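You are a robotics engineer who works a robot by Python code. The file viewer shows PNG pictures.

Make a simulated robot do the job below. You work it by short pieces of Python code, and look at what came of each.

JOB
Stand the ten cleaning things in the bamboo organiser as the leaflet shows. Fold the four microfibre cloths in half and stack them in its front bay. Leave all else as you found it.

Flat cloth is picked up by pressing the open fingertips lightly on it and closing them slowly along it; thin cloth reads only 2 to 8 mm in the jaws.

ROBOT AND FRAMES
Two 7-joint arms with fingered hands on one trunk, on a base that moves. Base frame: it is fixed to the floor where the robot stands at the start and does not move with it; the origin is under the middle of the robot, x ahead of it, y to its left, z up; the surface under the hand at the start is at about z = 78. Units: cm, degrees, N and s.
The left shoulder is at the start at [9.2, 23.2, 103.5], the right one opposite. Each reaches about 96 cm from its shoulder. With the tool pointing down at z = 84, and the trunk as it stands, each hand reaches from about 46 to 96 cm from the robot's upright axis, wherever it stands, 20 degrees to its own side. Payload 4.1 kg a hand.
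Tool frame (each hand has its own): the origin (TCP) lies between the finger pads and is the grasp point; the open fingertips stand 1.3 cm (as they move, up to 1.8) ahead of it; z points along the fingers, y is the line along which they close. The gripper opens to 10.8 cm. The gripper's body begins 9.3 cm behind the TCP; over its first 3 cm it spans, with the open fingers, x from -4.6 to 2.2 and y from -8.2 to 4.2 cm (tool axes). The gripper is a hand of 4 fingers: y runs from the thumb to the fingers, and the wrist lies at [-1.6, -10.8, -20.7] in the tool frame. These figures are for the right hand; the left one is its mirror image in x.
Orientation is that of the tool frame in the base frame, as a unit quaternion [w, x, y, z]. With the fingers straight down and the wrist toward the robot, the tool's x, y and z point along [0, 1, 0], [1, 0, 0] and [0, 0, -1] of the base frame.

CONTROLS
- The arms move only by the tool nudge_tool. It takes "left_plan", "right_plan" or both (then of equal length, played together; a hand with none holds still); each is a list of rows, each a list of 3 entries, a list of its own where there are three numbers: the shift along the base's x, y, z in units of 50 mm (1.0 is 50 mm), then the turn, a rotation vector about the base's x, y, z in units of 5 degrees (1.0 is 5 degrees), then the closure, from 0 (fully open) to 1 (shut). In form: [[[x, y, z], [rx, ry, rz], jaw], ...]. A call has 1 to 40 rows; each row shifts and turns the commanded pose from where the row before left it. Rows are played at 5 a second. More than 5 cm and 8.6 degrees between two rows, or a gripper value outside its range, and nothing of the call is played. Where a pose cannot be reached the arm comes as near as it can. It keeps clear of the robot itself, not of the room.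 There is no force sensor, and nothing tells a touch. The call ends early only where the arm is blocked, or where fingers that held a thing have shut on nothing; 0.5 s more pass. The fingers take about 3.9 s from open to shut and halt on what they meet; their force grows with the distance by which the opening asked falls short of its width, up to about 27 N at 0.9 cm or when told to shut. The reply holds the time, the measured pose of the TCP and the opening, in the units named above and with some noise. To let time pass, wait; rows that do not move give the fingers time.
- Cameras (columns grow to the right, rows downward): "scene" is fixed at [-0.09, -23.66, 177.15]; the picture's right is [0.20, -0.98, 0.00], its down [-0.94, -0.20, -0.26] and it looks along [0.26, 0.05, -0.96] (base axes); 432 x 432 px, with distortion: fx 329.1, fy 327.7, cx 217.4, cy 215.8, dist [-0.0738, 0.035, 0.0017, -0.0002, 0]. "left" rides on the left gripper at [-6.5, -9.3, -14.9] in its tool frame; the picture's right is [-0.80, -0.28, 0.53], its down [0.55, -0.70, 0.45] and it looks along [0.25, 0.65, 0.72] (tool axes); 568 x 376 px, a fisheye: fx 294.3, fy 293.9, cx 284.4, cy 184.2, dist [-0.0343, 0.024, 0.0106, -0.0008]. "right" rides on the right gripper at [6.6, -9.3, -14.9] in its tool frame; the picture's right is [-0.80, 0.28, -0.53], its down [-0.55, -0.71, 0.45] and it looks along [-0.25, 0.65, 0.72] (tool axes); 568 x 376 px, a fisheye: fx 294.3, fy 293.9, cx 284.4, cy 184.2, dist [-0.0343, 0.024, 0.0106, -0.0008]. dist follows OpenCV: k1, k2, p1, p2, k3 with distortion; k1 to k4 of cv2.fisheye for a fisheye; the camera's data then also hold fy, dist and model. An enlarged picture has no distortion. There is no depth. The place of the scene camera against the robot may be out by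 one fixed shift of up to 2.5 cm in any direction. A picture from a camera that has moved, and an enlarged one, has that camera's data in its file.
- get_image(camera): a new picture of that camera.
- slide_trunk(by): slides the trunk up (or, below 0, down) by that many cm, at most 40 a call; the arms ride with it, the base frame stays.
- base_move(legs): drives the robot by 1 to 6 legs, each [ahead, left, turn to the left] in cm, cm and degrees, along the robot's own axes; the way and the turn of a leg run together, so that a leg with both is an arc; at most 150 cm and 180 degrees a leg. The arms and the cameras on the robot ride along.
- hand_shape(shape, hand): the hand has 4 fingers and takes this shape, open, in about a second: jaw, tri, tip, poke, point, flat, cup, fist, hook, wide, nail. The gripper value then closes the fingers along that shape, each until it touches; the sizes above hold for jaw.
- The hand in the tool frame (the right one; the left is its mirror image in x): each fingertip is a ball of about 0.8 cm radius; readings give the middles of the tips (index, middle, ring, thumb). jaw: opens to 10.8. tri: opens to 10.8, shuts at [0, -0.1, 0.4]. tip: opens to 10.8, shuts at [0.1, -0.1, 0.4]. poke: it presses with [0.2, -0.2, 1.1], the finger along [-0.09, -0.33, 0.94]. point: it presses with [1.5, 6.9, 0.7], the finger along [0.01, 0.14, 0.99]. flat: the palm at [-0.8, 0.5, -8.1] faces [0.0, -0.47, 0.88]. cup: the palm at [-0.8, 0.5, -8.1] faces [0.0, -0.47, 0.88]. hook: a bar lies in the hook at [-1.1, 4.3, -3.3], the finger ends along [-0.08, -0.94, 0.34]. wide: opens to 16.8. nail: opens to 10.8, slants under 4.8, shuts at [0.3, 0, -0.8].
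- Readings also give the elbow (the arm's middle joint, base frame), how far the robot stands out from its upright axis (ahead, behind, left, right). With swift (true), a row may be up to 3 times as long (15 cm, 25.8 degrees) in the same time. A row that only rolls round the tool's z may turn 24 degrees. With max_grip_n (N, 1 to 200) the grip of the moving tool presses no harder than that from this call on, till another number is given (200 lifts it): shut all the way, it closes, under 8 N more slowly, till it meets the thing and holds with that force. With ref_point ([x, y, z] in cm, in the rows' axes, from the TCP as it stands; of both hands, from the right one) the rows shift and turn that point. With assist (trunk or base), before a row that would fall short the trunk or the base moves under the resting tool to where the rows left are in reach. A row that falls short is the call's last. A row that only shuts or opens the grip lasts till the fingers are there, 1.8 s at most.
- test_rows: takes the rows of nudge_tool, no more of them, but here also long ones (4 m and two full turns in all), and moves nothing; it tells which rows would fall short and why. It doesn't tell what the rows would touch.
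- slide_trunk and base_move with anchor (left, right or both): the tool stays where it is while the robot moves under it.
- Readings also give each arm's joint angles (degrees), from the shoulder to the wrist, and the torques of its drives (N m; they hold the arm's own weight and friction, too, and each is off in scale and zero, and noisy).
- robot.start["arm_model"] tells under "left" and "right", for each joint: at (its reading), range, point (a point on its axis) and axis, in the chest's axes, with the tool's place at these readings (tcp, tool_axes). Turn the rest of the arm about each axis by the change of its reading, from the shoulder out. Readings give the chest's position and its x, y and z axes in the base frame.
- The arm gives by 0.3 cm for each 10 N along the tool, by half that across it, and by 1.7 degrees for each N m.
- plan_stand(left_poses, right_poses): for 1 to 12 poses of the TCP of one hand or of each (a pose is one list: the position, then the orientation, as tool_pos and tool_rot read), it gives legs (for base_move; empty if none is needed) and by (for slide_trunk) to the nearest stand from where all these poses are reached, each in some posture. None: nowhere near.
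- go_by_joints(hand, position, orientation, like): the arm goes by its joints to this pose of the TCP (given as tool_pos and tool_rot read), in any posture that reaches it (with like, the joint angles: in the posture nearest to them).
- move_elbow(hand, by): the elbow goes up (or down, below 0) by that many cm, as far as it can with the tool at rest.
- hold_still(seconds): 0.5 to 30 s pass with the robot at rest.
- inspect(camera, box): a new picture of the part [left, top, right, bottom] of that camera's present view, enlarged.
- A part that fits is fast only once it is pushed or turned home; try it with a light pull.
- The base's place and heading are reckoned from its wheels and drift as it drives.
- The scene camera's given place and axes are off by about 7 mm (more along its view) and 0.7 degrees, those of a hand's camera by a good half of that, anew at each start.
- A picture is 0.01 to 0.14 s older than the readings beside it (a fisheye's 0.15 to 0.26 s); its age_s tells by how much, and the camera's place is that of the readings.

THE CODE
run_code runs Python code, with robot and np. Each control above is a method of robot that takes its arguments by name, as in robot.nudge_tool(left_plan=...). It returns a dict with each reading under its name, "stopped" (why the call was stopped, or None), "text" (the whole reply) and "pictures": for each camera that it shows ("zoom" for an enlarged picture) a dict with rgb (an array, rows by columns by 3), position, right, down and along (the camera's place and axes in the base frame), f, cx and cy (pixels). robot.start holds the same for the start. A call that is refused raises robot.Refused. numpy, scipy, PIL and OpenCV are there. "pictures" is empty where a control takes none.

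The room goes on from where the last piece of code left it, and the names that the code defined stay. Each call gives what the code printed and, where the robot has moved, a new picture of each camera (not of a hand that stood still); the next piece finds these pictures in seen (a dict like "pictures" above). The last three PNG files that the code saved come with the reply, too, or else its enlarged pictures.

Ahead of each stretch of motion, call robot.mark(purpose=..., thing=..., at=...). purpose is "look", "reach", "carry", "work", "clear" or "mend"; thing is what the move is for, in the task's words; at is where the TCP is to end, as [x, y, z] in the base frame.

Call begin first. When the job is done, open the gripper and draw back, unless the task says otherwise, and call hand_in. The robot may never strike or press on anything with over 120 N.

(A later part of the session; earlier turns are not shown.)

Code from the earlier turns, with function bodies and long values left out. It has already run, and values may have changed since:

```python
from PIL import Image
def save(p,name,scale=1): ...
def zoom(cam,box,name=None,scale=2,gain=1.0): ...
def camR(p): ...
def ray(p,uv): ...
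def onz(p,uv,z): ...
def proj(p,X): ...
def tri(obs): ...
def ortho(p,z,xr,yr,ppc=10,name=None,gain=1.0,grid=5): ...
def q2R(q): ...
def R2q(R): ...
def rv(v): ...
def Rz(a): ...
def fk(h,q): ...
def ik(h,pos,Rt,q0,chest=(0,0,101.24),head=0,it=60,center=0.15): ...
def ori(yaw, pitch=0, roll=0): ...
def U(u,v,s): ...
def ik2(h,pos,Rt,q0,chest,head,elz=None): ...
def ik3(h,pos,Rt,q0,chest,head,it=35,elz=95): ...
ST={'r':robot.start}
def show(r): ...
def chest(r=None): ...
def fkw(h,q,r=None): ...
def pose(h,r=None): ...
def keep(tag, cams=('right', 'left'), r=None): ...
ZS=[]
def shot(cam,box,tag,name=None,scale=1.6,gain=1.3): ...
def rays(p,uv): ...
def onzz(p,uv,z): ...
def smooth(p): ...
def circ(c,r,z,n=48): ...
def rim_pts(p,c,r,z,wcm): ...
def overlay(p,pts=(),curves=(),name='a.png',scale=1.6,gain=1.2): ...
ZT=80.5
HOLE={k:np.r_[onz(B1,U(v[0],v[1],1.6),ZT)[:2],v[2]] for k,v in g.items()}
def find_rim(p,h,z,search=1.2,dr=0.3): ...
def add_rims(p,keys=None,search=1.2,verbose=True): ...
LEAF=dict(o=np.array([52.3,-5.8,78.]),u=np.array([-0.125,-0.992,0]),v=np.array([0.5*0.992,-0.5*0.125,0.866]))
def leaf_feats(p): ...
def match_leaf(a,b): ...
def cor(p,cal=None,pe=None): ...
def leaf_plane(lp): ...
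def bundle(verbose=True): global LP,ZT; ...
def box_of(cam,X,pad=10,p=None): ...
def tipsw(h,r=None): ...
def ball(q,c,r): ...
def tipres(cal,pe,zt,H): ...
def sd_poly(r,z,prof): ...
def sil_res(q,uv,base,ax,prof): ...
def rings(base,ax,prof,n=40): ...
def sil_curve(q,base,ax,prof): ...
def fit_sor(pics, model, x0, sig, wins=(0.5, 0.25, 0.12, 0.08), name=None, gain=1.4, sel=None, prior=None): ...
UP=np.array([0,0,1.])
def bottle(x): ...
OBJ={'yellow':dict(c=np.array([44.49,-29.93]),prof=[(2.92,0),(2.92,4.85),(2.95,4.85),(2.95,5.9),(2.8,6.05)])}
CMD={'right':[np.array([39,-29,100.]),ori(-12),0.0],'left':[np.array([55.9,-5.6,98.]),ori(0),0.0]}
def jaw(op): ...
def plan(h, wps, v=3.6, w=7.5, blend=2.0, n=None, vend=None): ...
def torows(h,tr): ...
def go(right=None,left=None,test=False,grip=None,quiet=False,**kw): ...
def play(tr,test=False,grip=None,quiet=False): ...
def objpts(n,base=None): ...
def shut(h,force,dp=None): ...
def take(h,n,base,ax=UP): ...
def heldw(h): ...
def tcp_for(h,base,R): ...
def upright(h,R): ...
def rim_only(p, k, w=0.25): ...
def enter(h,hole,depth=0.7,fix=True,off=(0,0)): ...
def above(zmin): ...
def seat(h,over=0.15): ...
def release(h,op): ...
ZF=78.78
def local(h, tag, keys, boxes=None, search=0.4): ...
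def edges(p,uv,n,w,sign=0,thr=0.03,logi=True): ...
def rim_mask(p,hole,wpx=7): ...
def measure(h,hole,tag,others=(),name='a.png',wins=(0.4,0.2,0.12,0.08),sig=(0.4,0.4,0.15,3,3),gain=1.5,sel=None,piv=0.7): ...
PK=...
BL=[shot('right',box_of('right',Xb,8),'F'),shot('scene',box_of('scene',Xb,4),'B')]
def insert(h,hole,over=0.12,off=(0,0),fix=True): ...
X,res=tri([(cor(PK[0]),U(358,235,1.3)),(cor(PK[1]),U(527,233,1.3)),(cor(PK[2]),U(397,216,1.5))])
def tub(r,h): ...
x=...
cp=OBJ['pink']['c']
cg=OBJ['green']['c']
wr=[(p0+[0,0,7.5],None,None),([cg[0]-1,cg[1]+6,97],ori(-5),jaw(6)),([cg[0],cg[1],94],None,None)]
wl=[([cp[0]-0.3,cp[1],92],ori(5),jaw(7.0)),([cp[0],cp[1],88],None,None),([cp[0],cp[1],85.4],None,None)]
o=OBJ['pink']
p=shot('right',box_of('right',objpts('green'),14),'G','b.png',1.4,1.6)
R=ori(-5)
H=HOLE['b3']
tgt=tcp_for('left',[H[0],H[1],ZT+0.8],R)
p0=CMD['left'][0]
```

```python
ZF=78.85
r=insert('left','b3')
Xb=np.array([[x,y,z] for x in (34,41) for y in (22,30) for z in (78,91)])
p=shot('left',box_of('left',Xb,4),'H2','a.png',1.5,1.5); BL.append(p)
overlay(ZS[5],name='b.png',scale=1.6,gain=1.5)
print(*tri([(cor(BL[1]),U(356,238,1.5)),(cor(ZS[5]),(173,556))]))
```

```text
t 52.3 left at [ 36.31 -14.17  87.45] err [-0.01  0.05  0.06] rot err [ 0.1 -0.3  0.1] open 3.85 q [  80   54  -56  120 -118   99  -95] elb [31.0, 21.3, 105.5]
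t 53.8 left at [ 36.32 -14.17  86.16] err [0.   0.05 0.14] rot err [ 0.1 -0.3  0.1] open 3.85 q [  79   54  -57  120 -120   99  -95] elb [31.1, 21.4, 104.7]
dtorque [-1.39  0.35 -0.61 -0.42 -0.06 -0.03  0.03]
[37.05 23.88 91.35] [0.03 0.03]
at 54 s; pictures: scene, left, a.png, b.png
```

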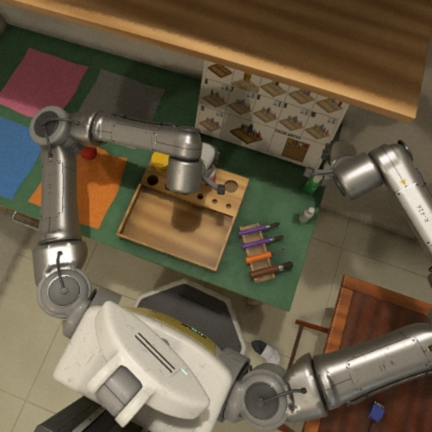

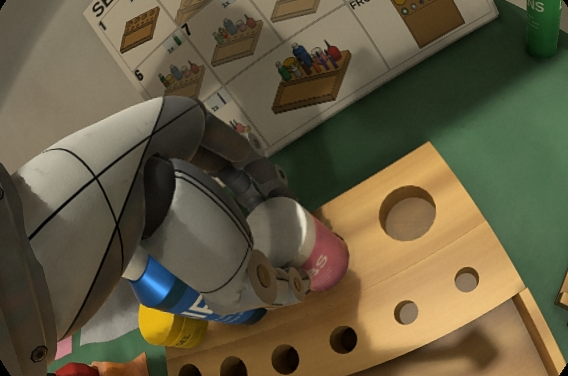

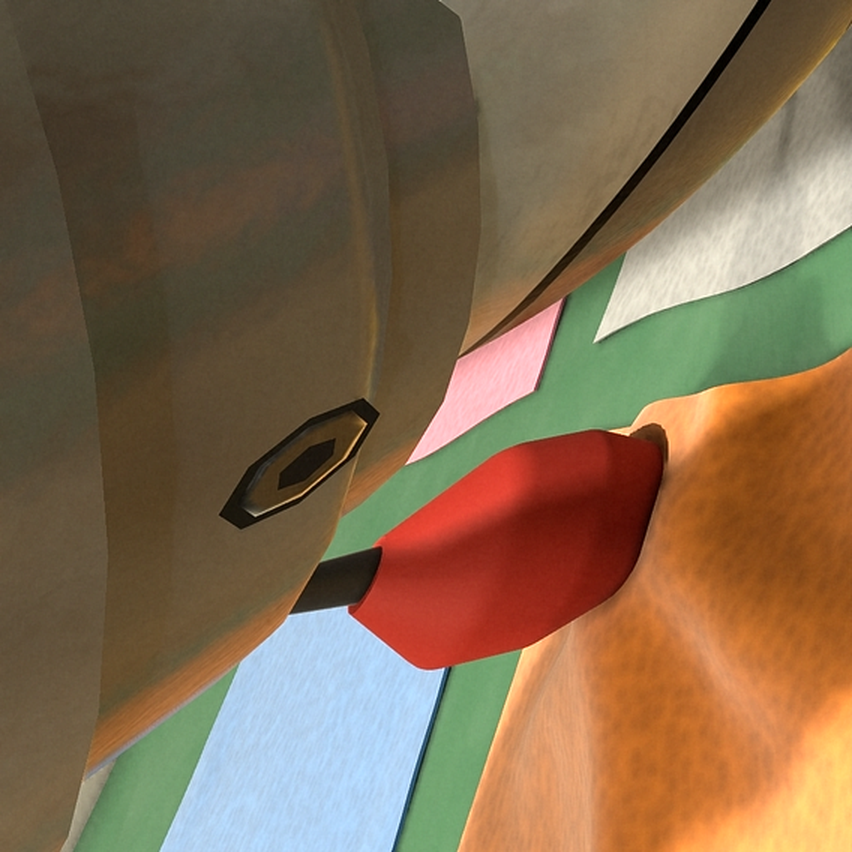

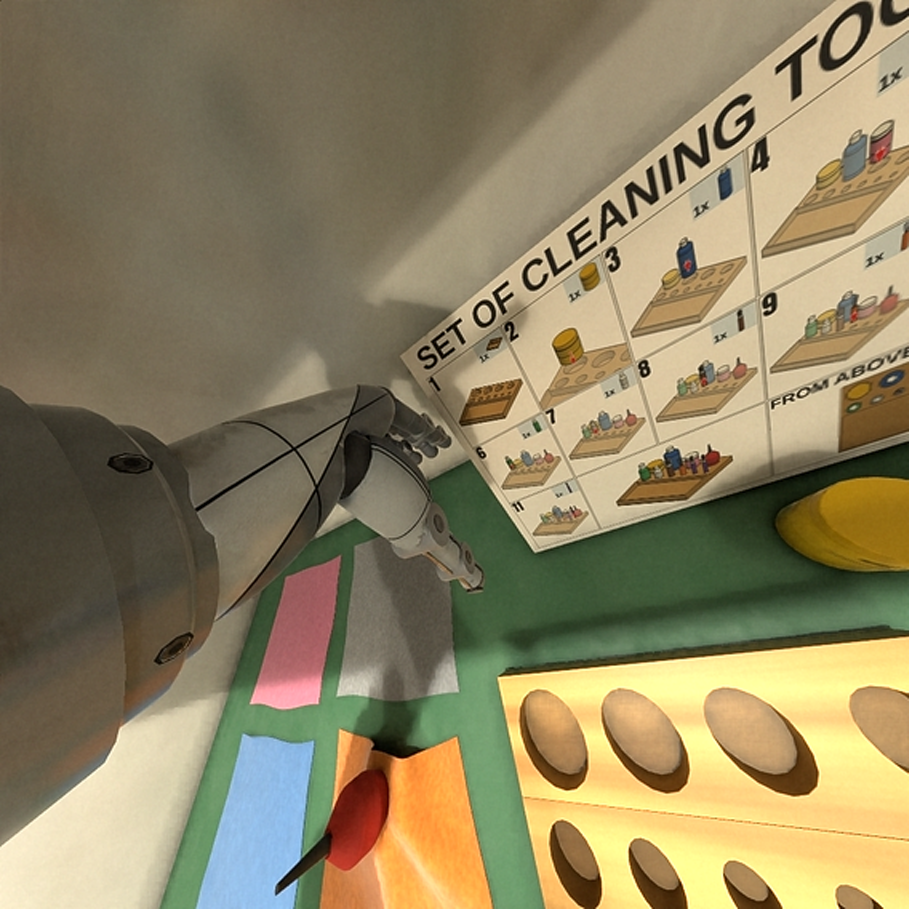

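```python
def bulb(x): return [(x[0],0),(x[0],x[1]),(x[2],x[3]),(x[4],x[5]),(x[6],x[7]),(x[8],x[7]),(0.22,x[9])]
x0=[37.2,24.3,78.2,0,0, 2.0,1.8,2.6,3.2,2.3,6.3,0.9,8.3,0.6,13.1]
mod=lambda x,p:(np.array(x[:3]),rv([x[3],x[4],0])@UP,bulb(x[5:]))
ZS[5].pop('mask',None)
x=fit_sor([BL[0],BL[1],BL[2],ZS[5]],mod,x0,[1,1,.4,4,4,.05,1,.4,1,.4,1,.3,1,.2,.5],wins=(0.7,0.5,0.3,0.2,0.12,0.08),name='a.png',gain=1.3)
```

```text
fit [37.14 23.96 78.1   0.07 -0.25  1.99  3.98  2.66  2.91  2.48  6.65  1.03  8.69  0.6  13.28] inliers [(42, 47), (70, 72), (41, 47), (82, 98)]
at 54 s; pictures: none, as the robot has not moved
```

```python
x0=x.copy(); x0[6]=1.5
x=fit_sor([BL[0],BL[1],BL[2],ZS[5]],mod,x0,[1,1,.4,4,4,.03,.4,.4,1,.4,1,.3,1,.2,.5],wins=(0.2,0.12,0.08))
ims=[overlay(p,[sil_curve(cor(p),*mod(x,p))[0]],[],None,1.2*568/p['rgb'].shape[0],1.3)[:680,:680] for p in BL]
Image.fromarray(np.hstack(ims)).save('a2.png')
p=zoom('right',box_of('right',np.array([LEAF['o']+a*LEAF['u']+b*LEAF['v'] for a,b in ((36,24),(42,28))]),4),'b2.png',1.4,1.6)
```

```text
fit [37.13 23.96 78.03  0.11 -0.21  1.96  1.98  2.64  3.35  2.48  6.73  1.05  8.73  0.6  13.35] inliers [(48, 51), (68, 72), (41, 51), (81, 99)]
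at 54 s; pictures: b2.png
```

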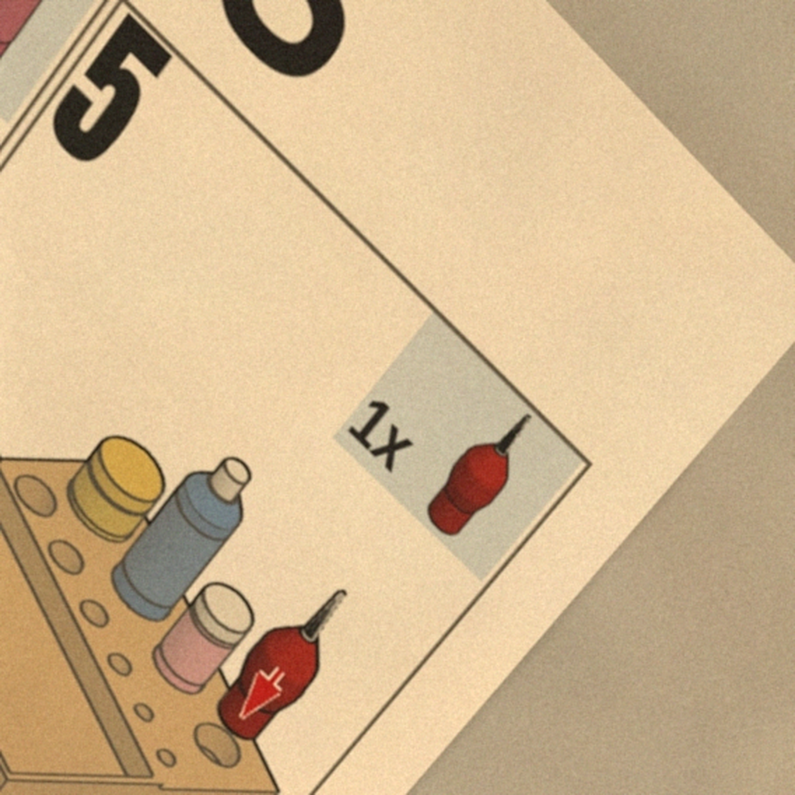

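```python
OBJ['blower']=dict(c=x[:2].copy(),z=78.1,prof=[(2.0,0),(2.0,2.2),(2.64,3.35),(2.48,6.7),(1.05,8.7),(0.6,8.7),(0.22,13.3)])
pl_,Rl_=pose('left'); Xs=np.array([pl_+[0,0,z] for z in range(0,10)])
p=shot('right',box_of('right',np.vstack([Xs,pl_+[6,0,0],pl_+[-8,0,10]]),10),'G')
overlay(p,[proj(cor(p),Xs)],[sil_curve(cor(p),pl_-[0,0,6.4],UP,OBJ['blower']['prof'])[0]],'a.png',1.6,1.5)
p=shot('left',[130,80,330,300],'H2'); overlay(p,[proj(cor(p),Xs)],[sil_curve(cor(p),pl_-[0,0,6.4],UP,OBJ['blower']['prof'])[0]],'b.png',1.6,1.8);
```

```text
at 54 s; pictures: a.png, b.png
```

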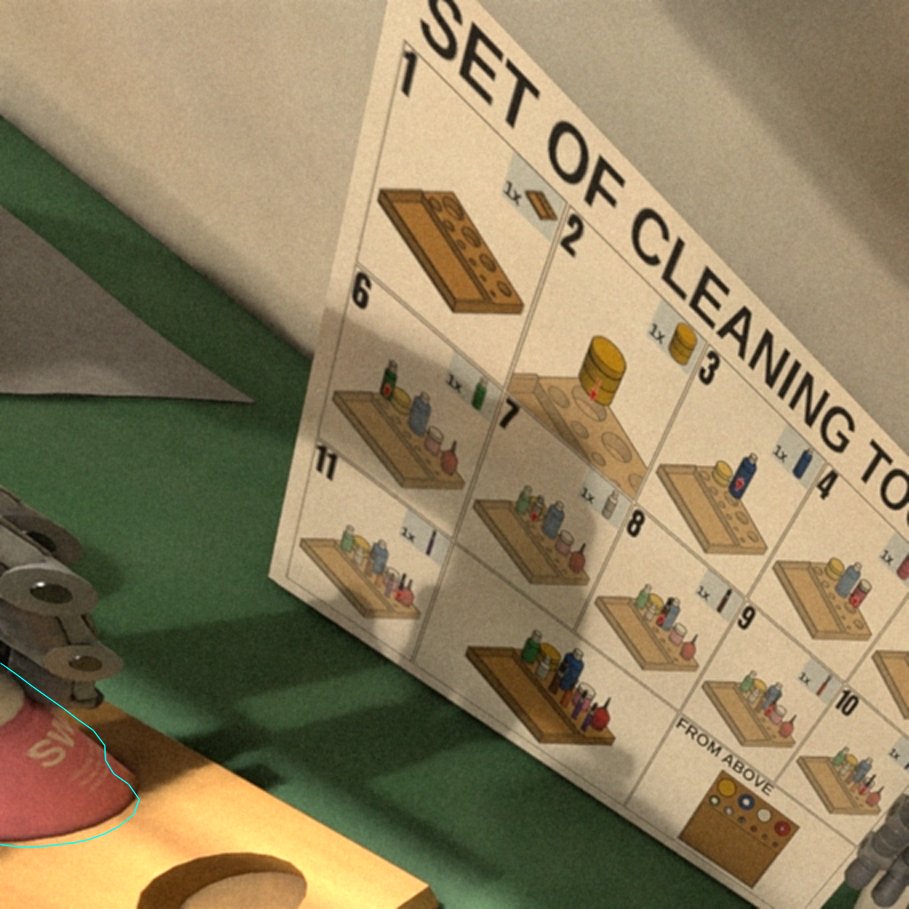

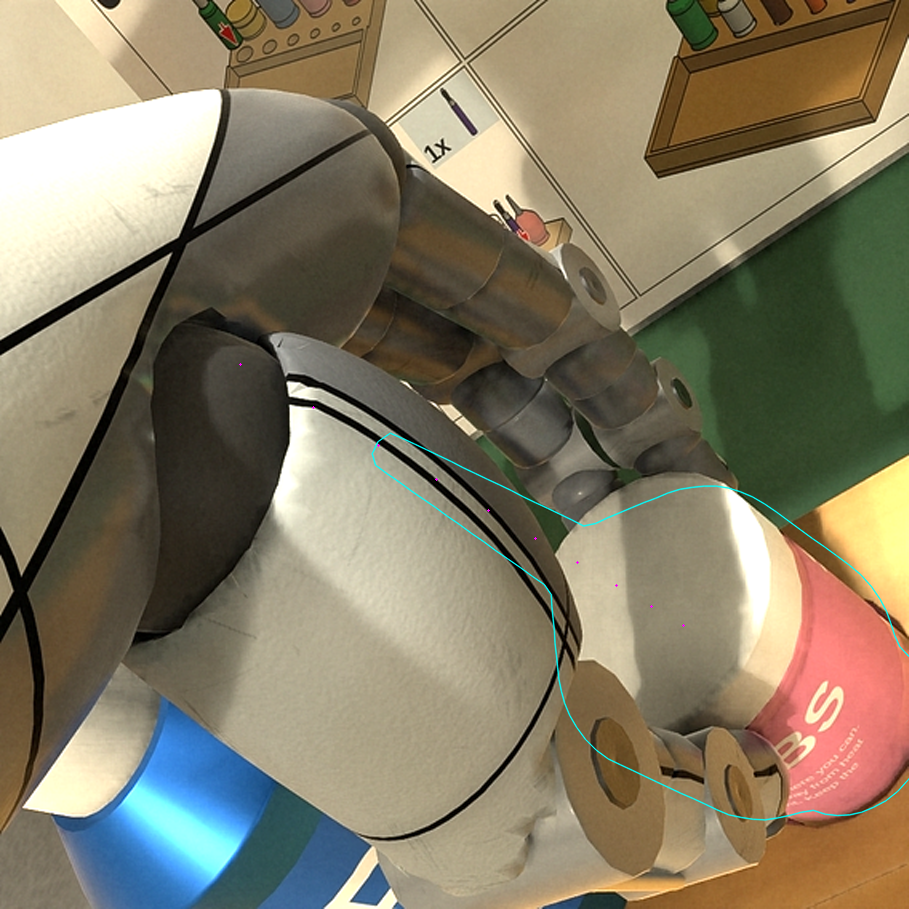

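```python
robot.mark(purpose='clear',thing='pink swab tub',at=(CMD['left'][0]+[0,0,8]).tolist())
r=release('left',6.4)
cb=OBJ['blower']['c']; p0=CMD['left'][0]
robot.mark(purpose='reach',thing='red blower',at=[cb[0],cb[1],84.5])
r=go(left=[(p0+[0,-0.3,11.5],None,None),([37,0,97.5],ori(0),None),([cb[0],cb[1]-1,95],ori(10),jaw(7.4)),([cb[0],cb[1],89],None,None),([cb[0],cb[1],86],None,None)],v=3.6)
o=OBJ['blower']; p=shot('left',box_of('left',objpts('blower'),14),'I')
x=fit_sor([p],lambda x,p:(np.array([x[0],x[1],x[2]]),UP,o['prof']),[cb[0],cb[1],78.1],[.3,.3,.1],wins=(0.25,0.12,0.08),name='a.png')
```

```text
t 55.4 left at [ 36.34 -14.17  86.08] err [0.02 0.05 0.06] rot err [ 0.1 -0.3  0.1] open 6.41 q [  79   54  -57  120 -120   99  -95] elb [31.1, 21.4, 104.7]
t 59.7 left at [37.14 24.13 86.01] err [0.01 0.17 0.01] rot err [-0.   0.2 -0.1] open 7.31 q [  54  116  -59  121 -103   53 -122] elb [1.0, 43.5, 116.7]
fit [37.11 23.95 78.2 ] inliers [(72, 74)]
at 60 s; pictures: scene, left, a.png
```

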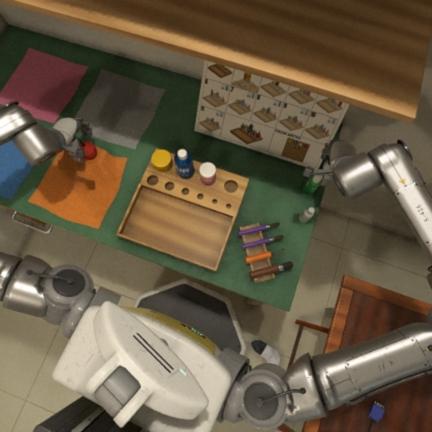

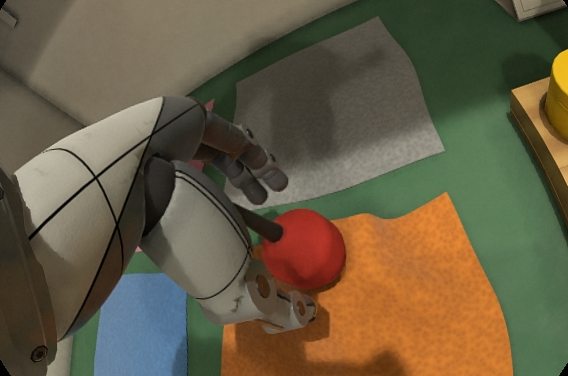

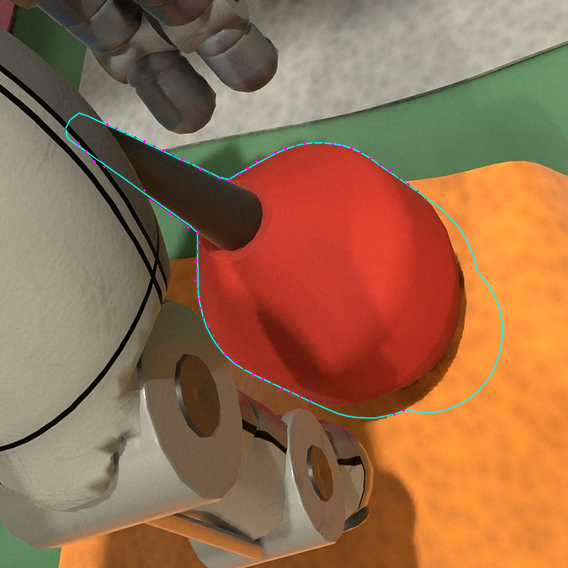

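```python
p=shot('left',[240,160,470,376],'I','a.png',1.7,1.3)
p=shot('scene',[50,120,135,205],'B','b.png',2,1.2)
overlay(BL[0],[sil_curve(cor(BL[0]),np.r_[cb,78.1],UP,o['prof'])[0]],[],'c.png',1.7,1.3);
```

```text
at 60 s; pictures: a.png, b.png, c.png
```

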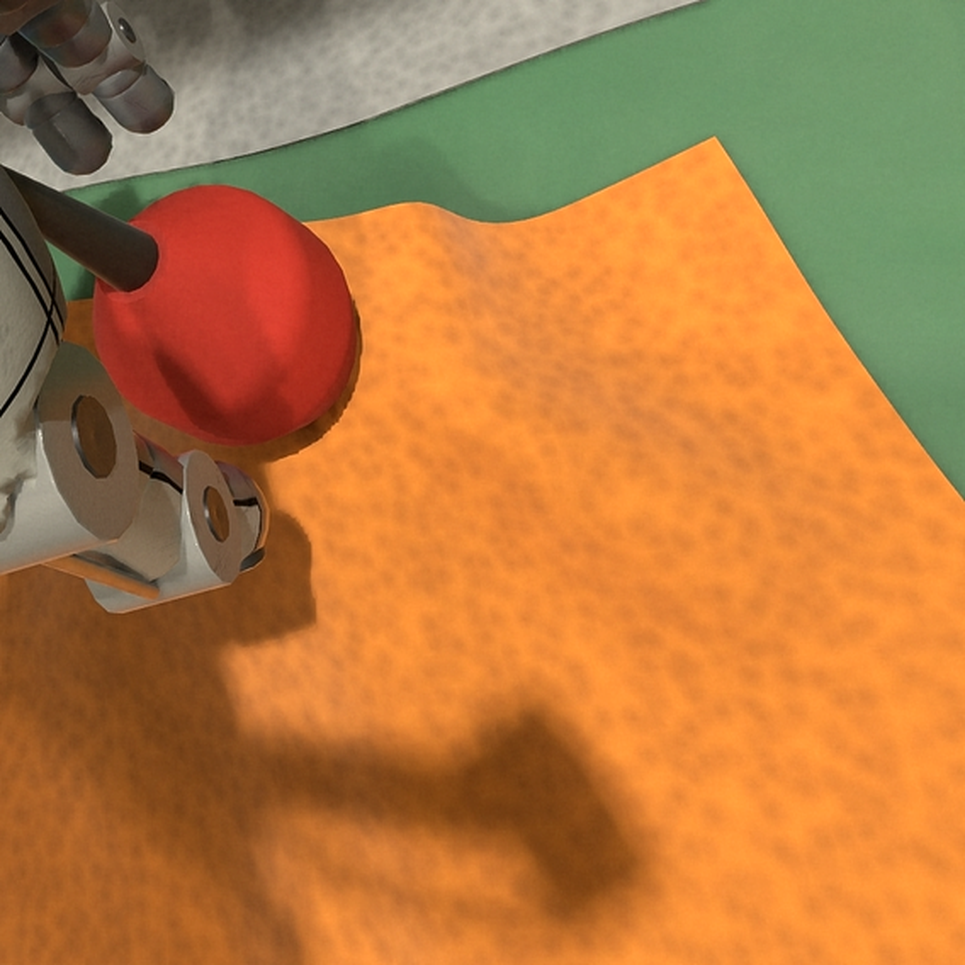

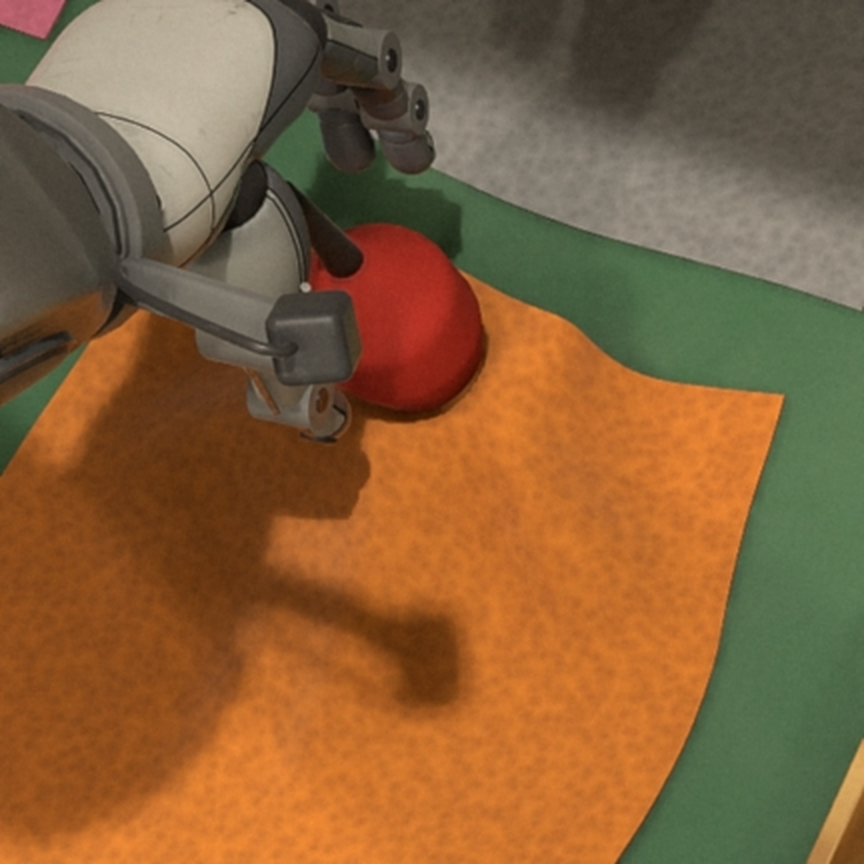

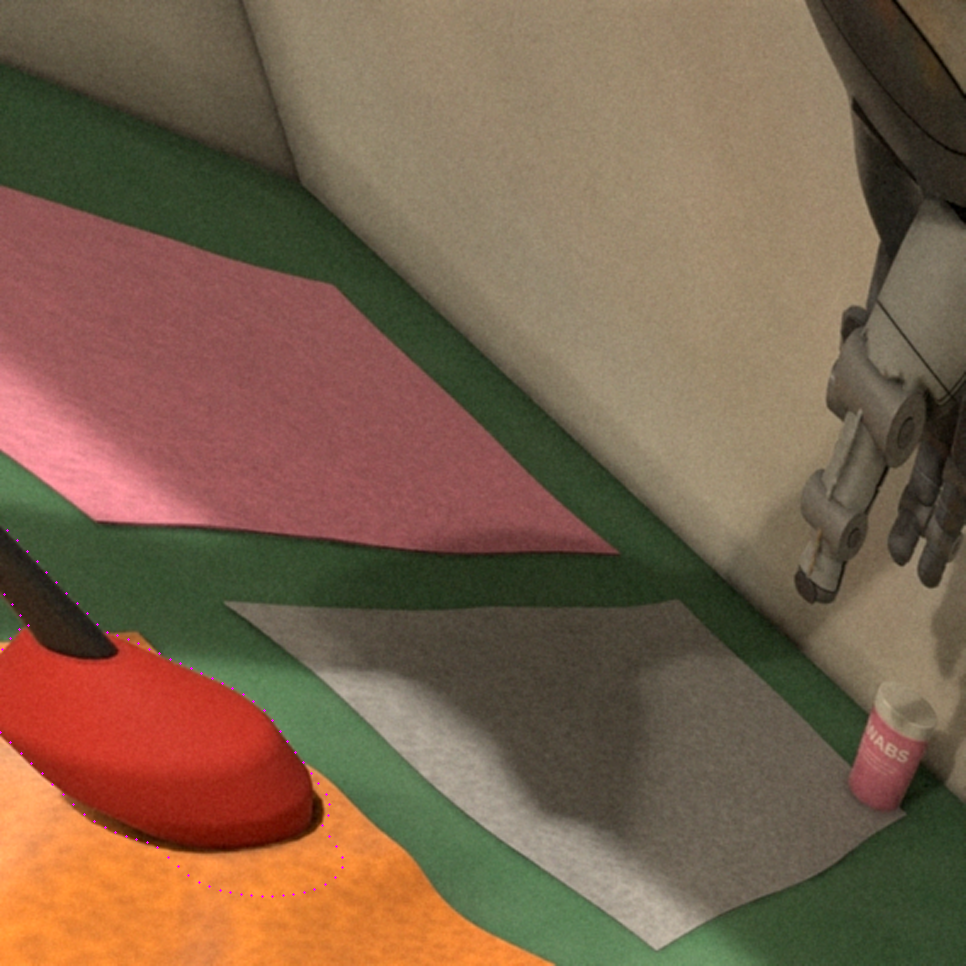

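```python
cb=x[:2].copy()
r=go(left=[([cb[0],cb[1]-0.12,84.55],None,None)],v=1.5)
r=shut('left',15)
take('left','blower',np.r_[cb+[0,-0.12],78.15])
robot.mark(purpose='carry',thing='red blower',at=[35.3,-21.6,85.2])
p0=CMD['left'][0]
r=go(left=[(p0+[0,0,7],None,None)],v=2.0)
p=shot('left',[220,160,450,376],'J','a.png',1.5,1.3)
p=shot('scene',[30,110,140,220],'B','b.png',2,1.2)
```

```text
t 61.2 left at [37.1  23.85 84.54] err [-0.01  0.02 -0.01] rot err [-0.   0.2 -0.1] open 7.31 q [  53  115  -59  122 -106   52 -120] elb [1.7, 43.6, 116.3]
t 63.3 left at [37.11 23.86 84.57] err [-0.    0.03  0.02] rot err [-0.   0.2 -0.1] open 4.16 q [  53  115  -59  122 -105   52 -120] elb [1.7, 43.6, 116.3]
tips [[-1.0, 2.75, 0.36], [0.94, 2.71, 0.32], [2.83, -0.79, -6.58], [0.25, -3.04, 0.28]]
t 65.0 left at [37.14 23.89 91.6 ] err [0.03 0.06 0.05] rot err [-0.   0.2 -0.1] open 4.03 q [  61  118  -58  119  -95   59 -129] elb [-0.3, 43.5, 117.1]
at 65 s; pictures: scene, left, a.png, b.png
```

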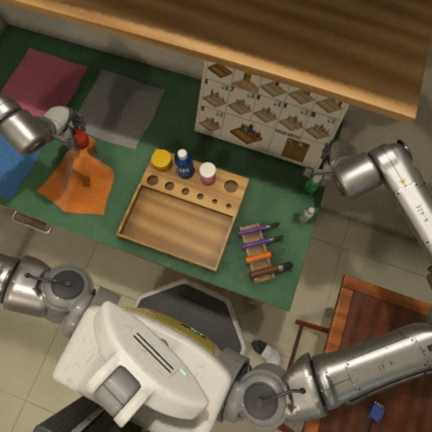

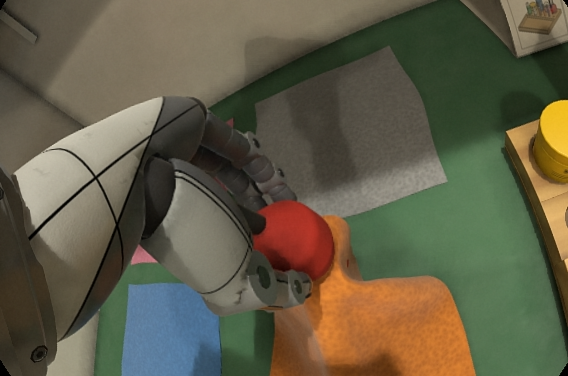

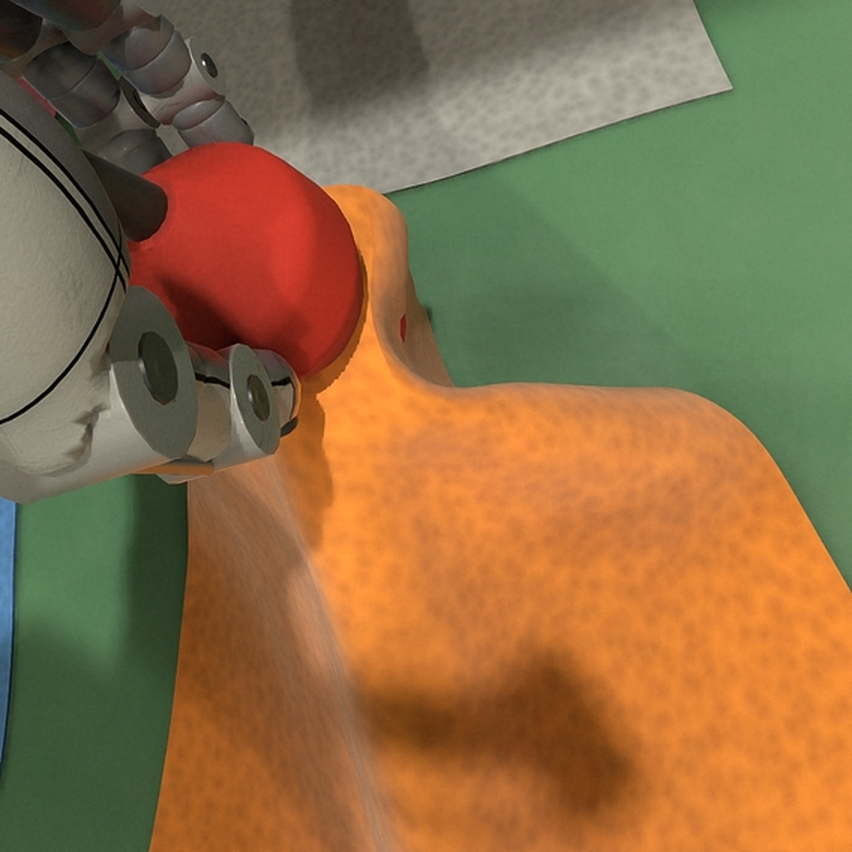

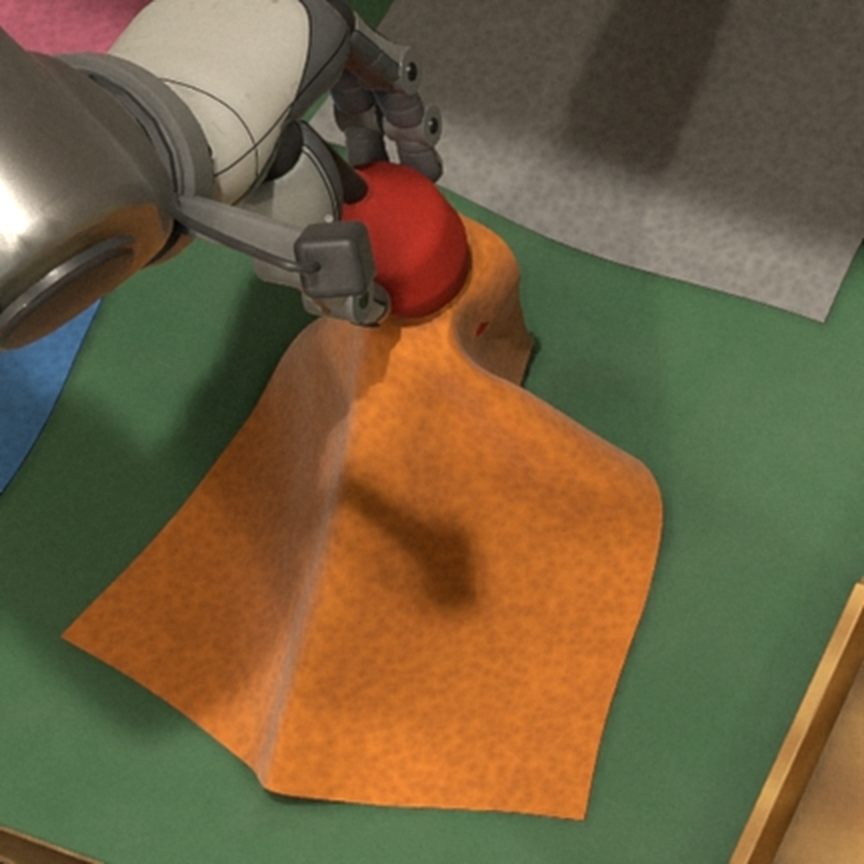

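```python
robot.mark(purpose='mend',thing='orange cloth caught on the red blower',at=[22,20,79.3])
wr=[([33,-35,97],None,None),([22,-12,94],ori(25),None),([21,15,88],ori(42),jaw(4.5)),([21.5,20,84],None,None)]
wl=[([37.6,23.9,85.2],None,None)]
q,e,m,P=ik3('right',[21.5,20,79.3],ori(42),ST['r']['right_joint angles'],ST['r']['chest position'],-13.4); print(q,e,m,P[3],P[5])
go(wr,wl,test=True)
```

```text
[ 119.72  -11.61  -86.13   73.57 -101.8    49.47 -113.33] 3.891495767808043e-14 11.394264039806913 [ 16.87 -18.67 113.54] [ 14.54  11.56 100.  ]
23 rows: right hand would fall short: row 20, 21, 22, 23 (row 20: the arm would meet the robot's body; short by 2.2 cm and 1.0 degrees; no clear posture reaches the last pose from here; it does with the base 0.0 cm ahead and 10.0 to the left; it does with the tool turned by [22.0, 20.0, 0.0] degrees about the base axes; with assist the robot looks for a place from which the rows are in reach)
left fingertips at the last pose, as now bent (base frame): [[40.4, 23.3, 84.8], [40.0, 25.3, 84.8], [36.7, 26.4, 92.3], [34.4, 23.6, 84.9]]
right fingertips at the last pose, as now bent (base frame): [[23.7, 23.2, 83.6], [24.9, 21.9, 83.5], [22.7, 17.4, 90.0], [18.8, 17.1, 83.7]]
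at 65 s; pictures: scene
```

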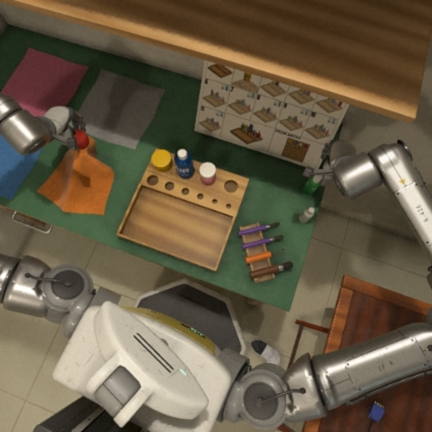

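```python
for yaw,pit,rol in ((45,20,15),(30,15,25),(55,25,0)):
    Rp=ori(yaw,pit,rol)
    wr=[([33,-35,97],None,None),([22,-12,94],ori(20,5,5),None),([21,14,88],Rp,jaw(1.5)),([21.5,19.5,84],None,None),([21.5,19.5,79.2],None,None)]
    print(yaw,pit,rol); go(wr,[([37.6,23.9,85.2],None,None)],test=True)
    tp=np.array([[0.95,0.8,0.4],[-0.95,0.8,0.4],[0.05,-0.9,0.3]])@Rp.T; print(tp[:,2],'cam',Rp@[6.6,-9.3,-14.9]+[21.5,19.5,79.2],'wrist',Rp@[-1.6,-10.8,-20.7]+[21.5,19.5,79.2])
```

```text
45 20 15
25 rows: every row is in reach
left fingertips at the last pose, as now bent (base frame): [[40.4, 23.3, 84.7], [40.1, 25.3, 84.7], [36.7, 26.4, 92.2], [34.5, 23.6, 84.8]]
right fingertips at the last pose, as now bent (base frame): [[23.4, 22.7, 80.4], [24.7, 21.6, 79.8], [22.7, 14.7, 83.7], [19.2, 16.7, 77.5]]
[ 0.14 -0.32 -0.57] cam [ 9.65 11.21 91.15] wrist [14.47  2.71 93.91]
30 15 25
25 rows: every row is in reach
left fingertips at the last pose, as now bent (base frame): [[40.4, 23.3, 84.7], [40.1, 25.3, 84.7], [36.7, 26.4, 92.2], [34.5, 23.6, 84.8]]
right fingertips at the last pose, as now bent (base frame): [[24.2, 22.1, 80.2], [25.2, 20.9, 79.4], [22.4, 14.2, 83.1], [18.5, 17.4, 77.8]]
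[ 0.24 -0.53 -0.48] cam [10.23 12.63 92.53] wrist [13.51  3.11 93.87]
55 25 0
25 rows: every row is in reach
left fingertips at the last pose, as now bent (base frame): [[40.4, 23.3, 84.7], [40.1, 25.3, 84.7], [36.7, 26.4, 92.2], [34.5, 23.6, 84.8]]
right fingertips at the last pose, as now bent (base frame): [[22.9, 22.9, 80.4], [24.4, 21.9, 80.4], [21.9, 15.2, 84.3], [19.9, 16.4, 77.3]]
[-0.02 -0.02 -0.65] cam [ 7.65 11.22 88.77] wrist [12.18  3.4  93.4 ]
at 65 s; pictures: scene
```

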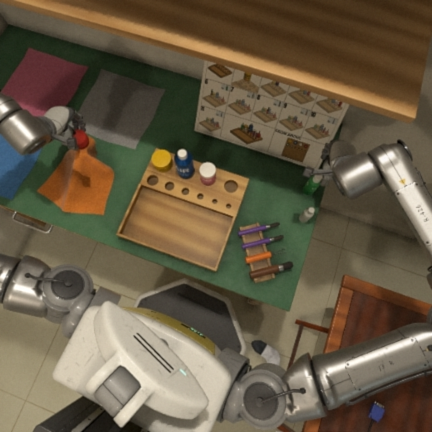

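```python
Rp=ori(30,15,25)
wr=[([33,-35,97],None,None),([22,-12,94],ori(15,5,8),None),([21,14,88],Rp,jaw(0.8)),([21.5,19.5,83],None,None)]
r=go(wr,[([37.6,23.9,85.2],None,None)])
print(r['right_fingertips'])
p=shot('right',[120,100,400,376],'K','a.png',1.5,1.3)
p=shot('scene',[30,110,140,220],'B','b.png',2,1.2)
```

```text
t 70.9 right at [21.43 19.45 82.96] err [-0.07 -0.05 -0.04] rot err [-0.2 -0.  -0. ] open 0.81 q [ 104   -2  -78   96 -139   52  -76] elb [21.3, -27.8, 108.2]
t 70.9 left at [37.65 23.86 85.1 ] err [ 0.05 -0.04 -0.1 ] rot err [-0.   0.2 -0.1] open 4.03 q [  56  115  -61  121 -105   54 -121] elb [2.0, 43.6, 115.9]
[[0.83, 1.22, 0.53], [-0.95, 1.2, 0.51], [-2.74, -0.77, -5.97], [-0.03, -1.3, 0.31]]
at 71 s; pictures: scene, right, left, a.png, b.png
```

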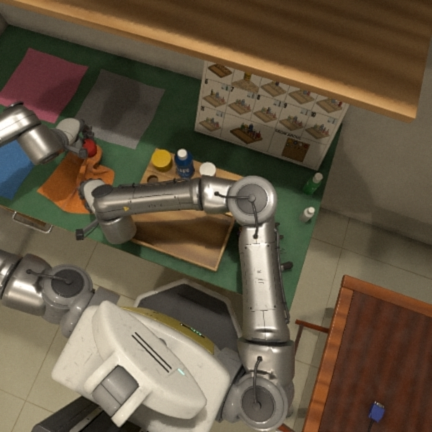

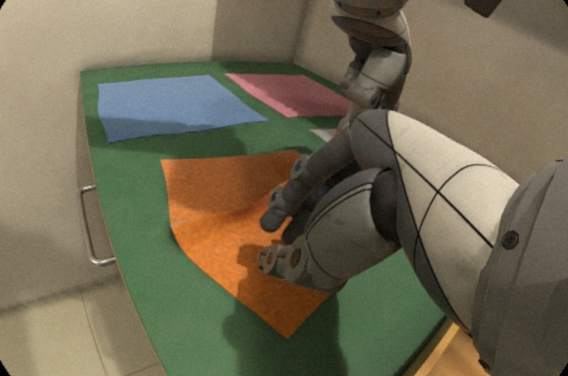

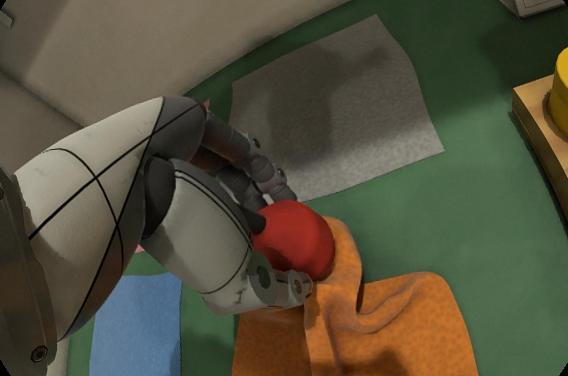

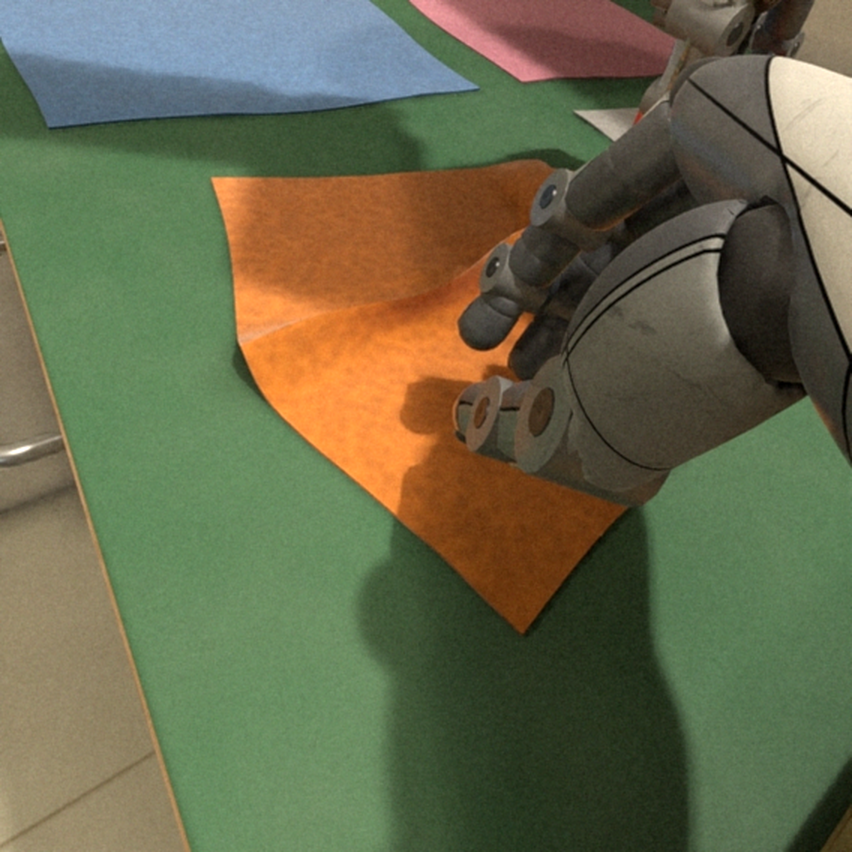

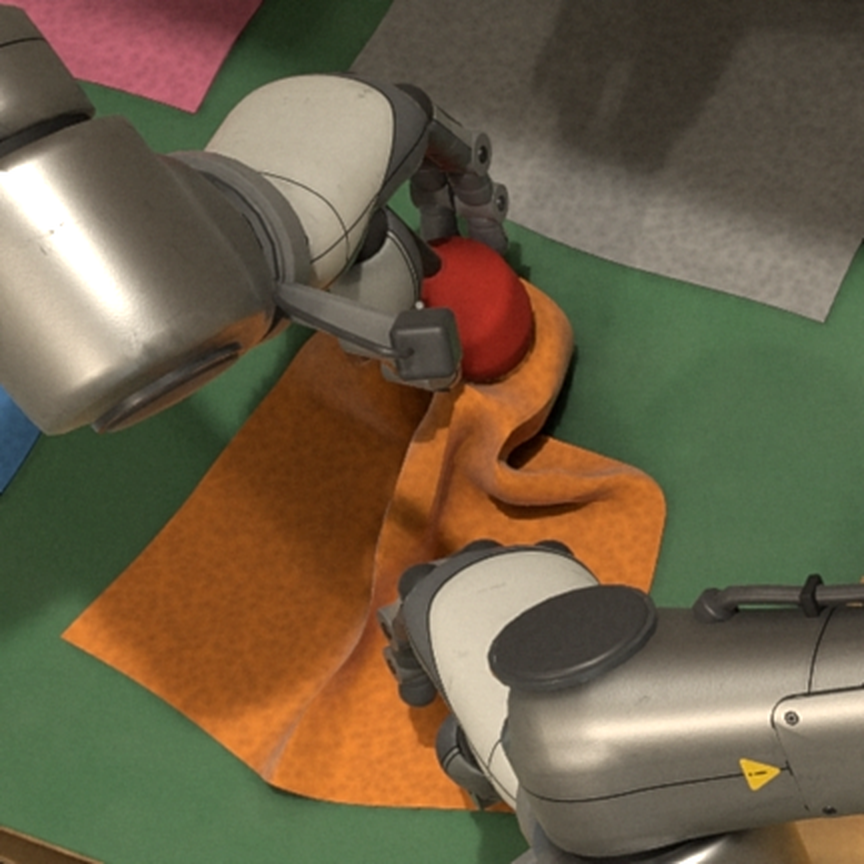

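```python
t0=np.array(ST['r']['right_joint torques'])
r=go(right=[([21.5,19.8,79.1],None,None)],v=1.0)
print(np.array(r['right_joint torques'])-t0, r['right_fingertips'])
```

```text
t 72.6 right at [21.3  19.7  79.56] err [-0.2  -0.1   0.46] rot err [-0.2  0.1  0.1] open 0.77 q [ 103   -4  -81   94 -143   50  -73] elb [21.2, -26.9, 106.6]
[-1.51 -1.12 -4.39 -1.17  0.08  0.46 -0.28] [[0.83, 1.22, 0.53], [-0.95, 1.2, 0.51], [-2.74, -0.77, -5.97], [0.05, -1.02, 0.27]]
at 73 s; pictures: scene, right
```

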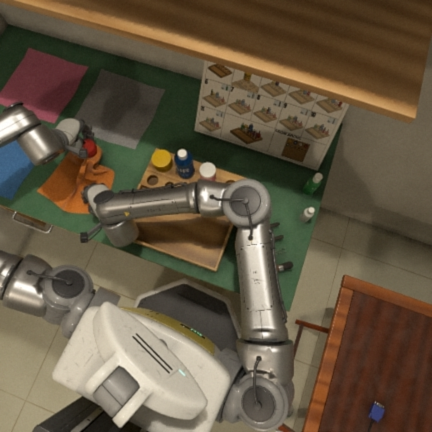

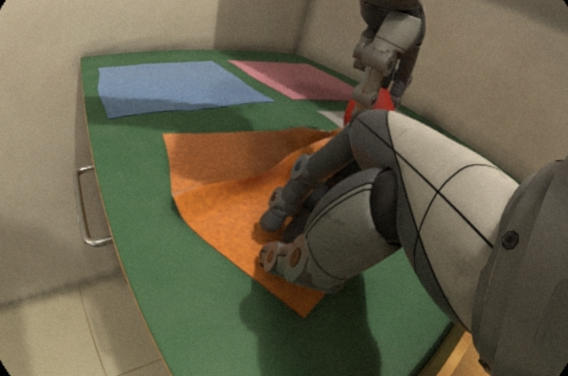

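```python
t0=np.array(ST['r']['left_joint torques'])
r=go(left=[([43.5,25.2,85.6],None,None)],v=1.0,grip=22)
print(np.array(r['left_joint torques'])-t0, r['left_fingertips'], pose('right')[0])
p=shot('left',[220,160,450,376],'J','a.png',1.5,1.3)
p=shot('scene',[30,100,140,210],'B','b.png',2,1.2)
```

```text
t 74.9 left at [43.51 25.11 85.53] err [ 0.01 -0.09 -0.07] rot err [ 0.  -0.2 -0.1] open 3.73 q [  57  108  -60  110 -103   55 -128] elb [5.8, 43.5, 113.4]
[ 2.61  1.81  1.18  0.35 -0.14 -0.21  0.09] [[-0.9, 2.76, 0.58], [0.86, 2.69, 0.39], [2.67, -0.34, -7.09], [0.32, -2.98, 0.24]] [21.41 19.74 79.7 ]
at 75 s; pictures: scene, left, a.png, b.png
```

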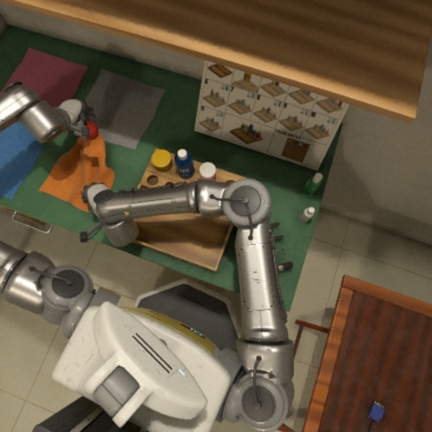

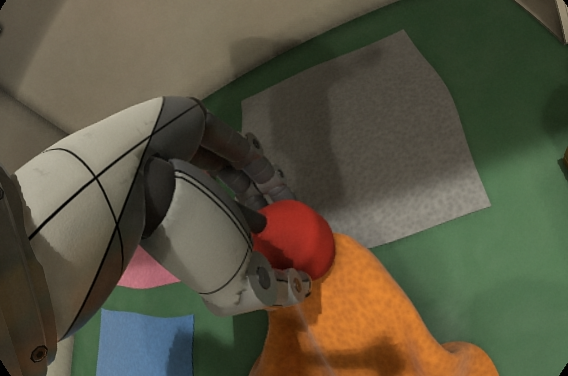

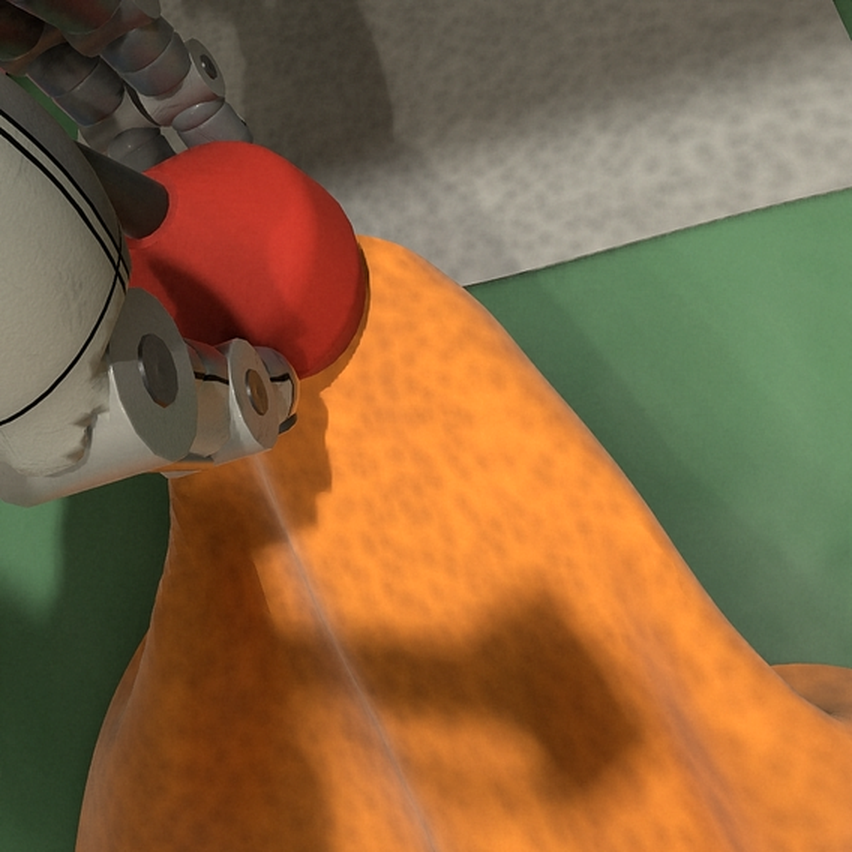

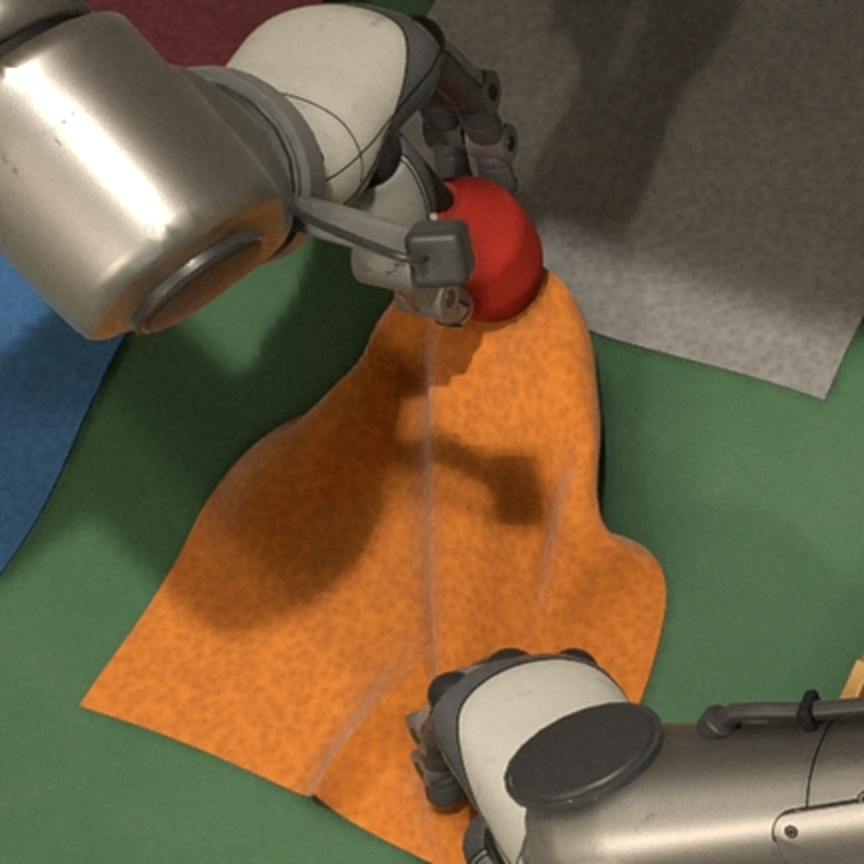

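```python
t0=np.array(ST['r']['left_joint torques'])
r=go(left=[([46.5,25.8,85.8],None,None)],v=0.7)
print(np.array(r['left_joint torques'])-t0, r['left_fingertips'], pose('right')[0])
p=shot('left',[220,160,450,376],'J','a.png',1.5,1.3)
p=shot('scene',[30,100,150,220],'B','b.png',2,1.2)
p=shot('right',[140,60,420,340],'K','c.png',1.5,1.3)
```

```text
t 77.1 left at [46.44 25.79 85.72] err [-0.06 -0.01 -0.08] rot err [-0.1 -0.1 -0.1] open 3.73 q [  57  104  -59  104 -102   56 -132] elb [7.7, 43.2, 112.3]
[ 1.    0.67  0.43 -0.01  0.11 -0.01  0.  ] [[-0.9, 2.76, 0.58], [0.86, 2.69, 0.39], [2.67, -0.34, -7.09], [0.19, -3.03, 0.3]] [21.45 19.79 79.68]
at 77 s; pictures: scene, left, a.png, b.png, c.png
```

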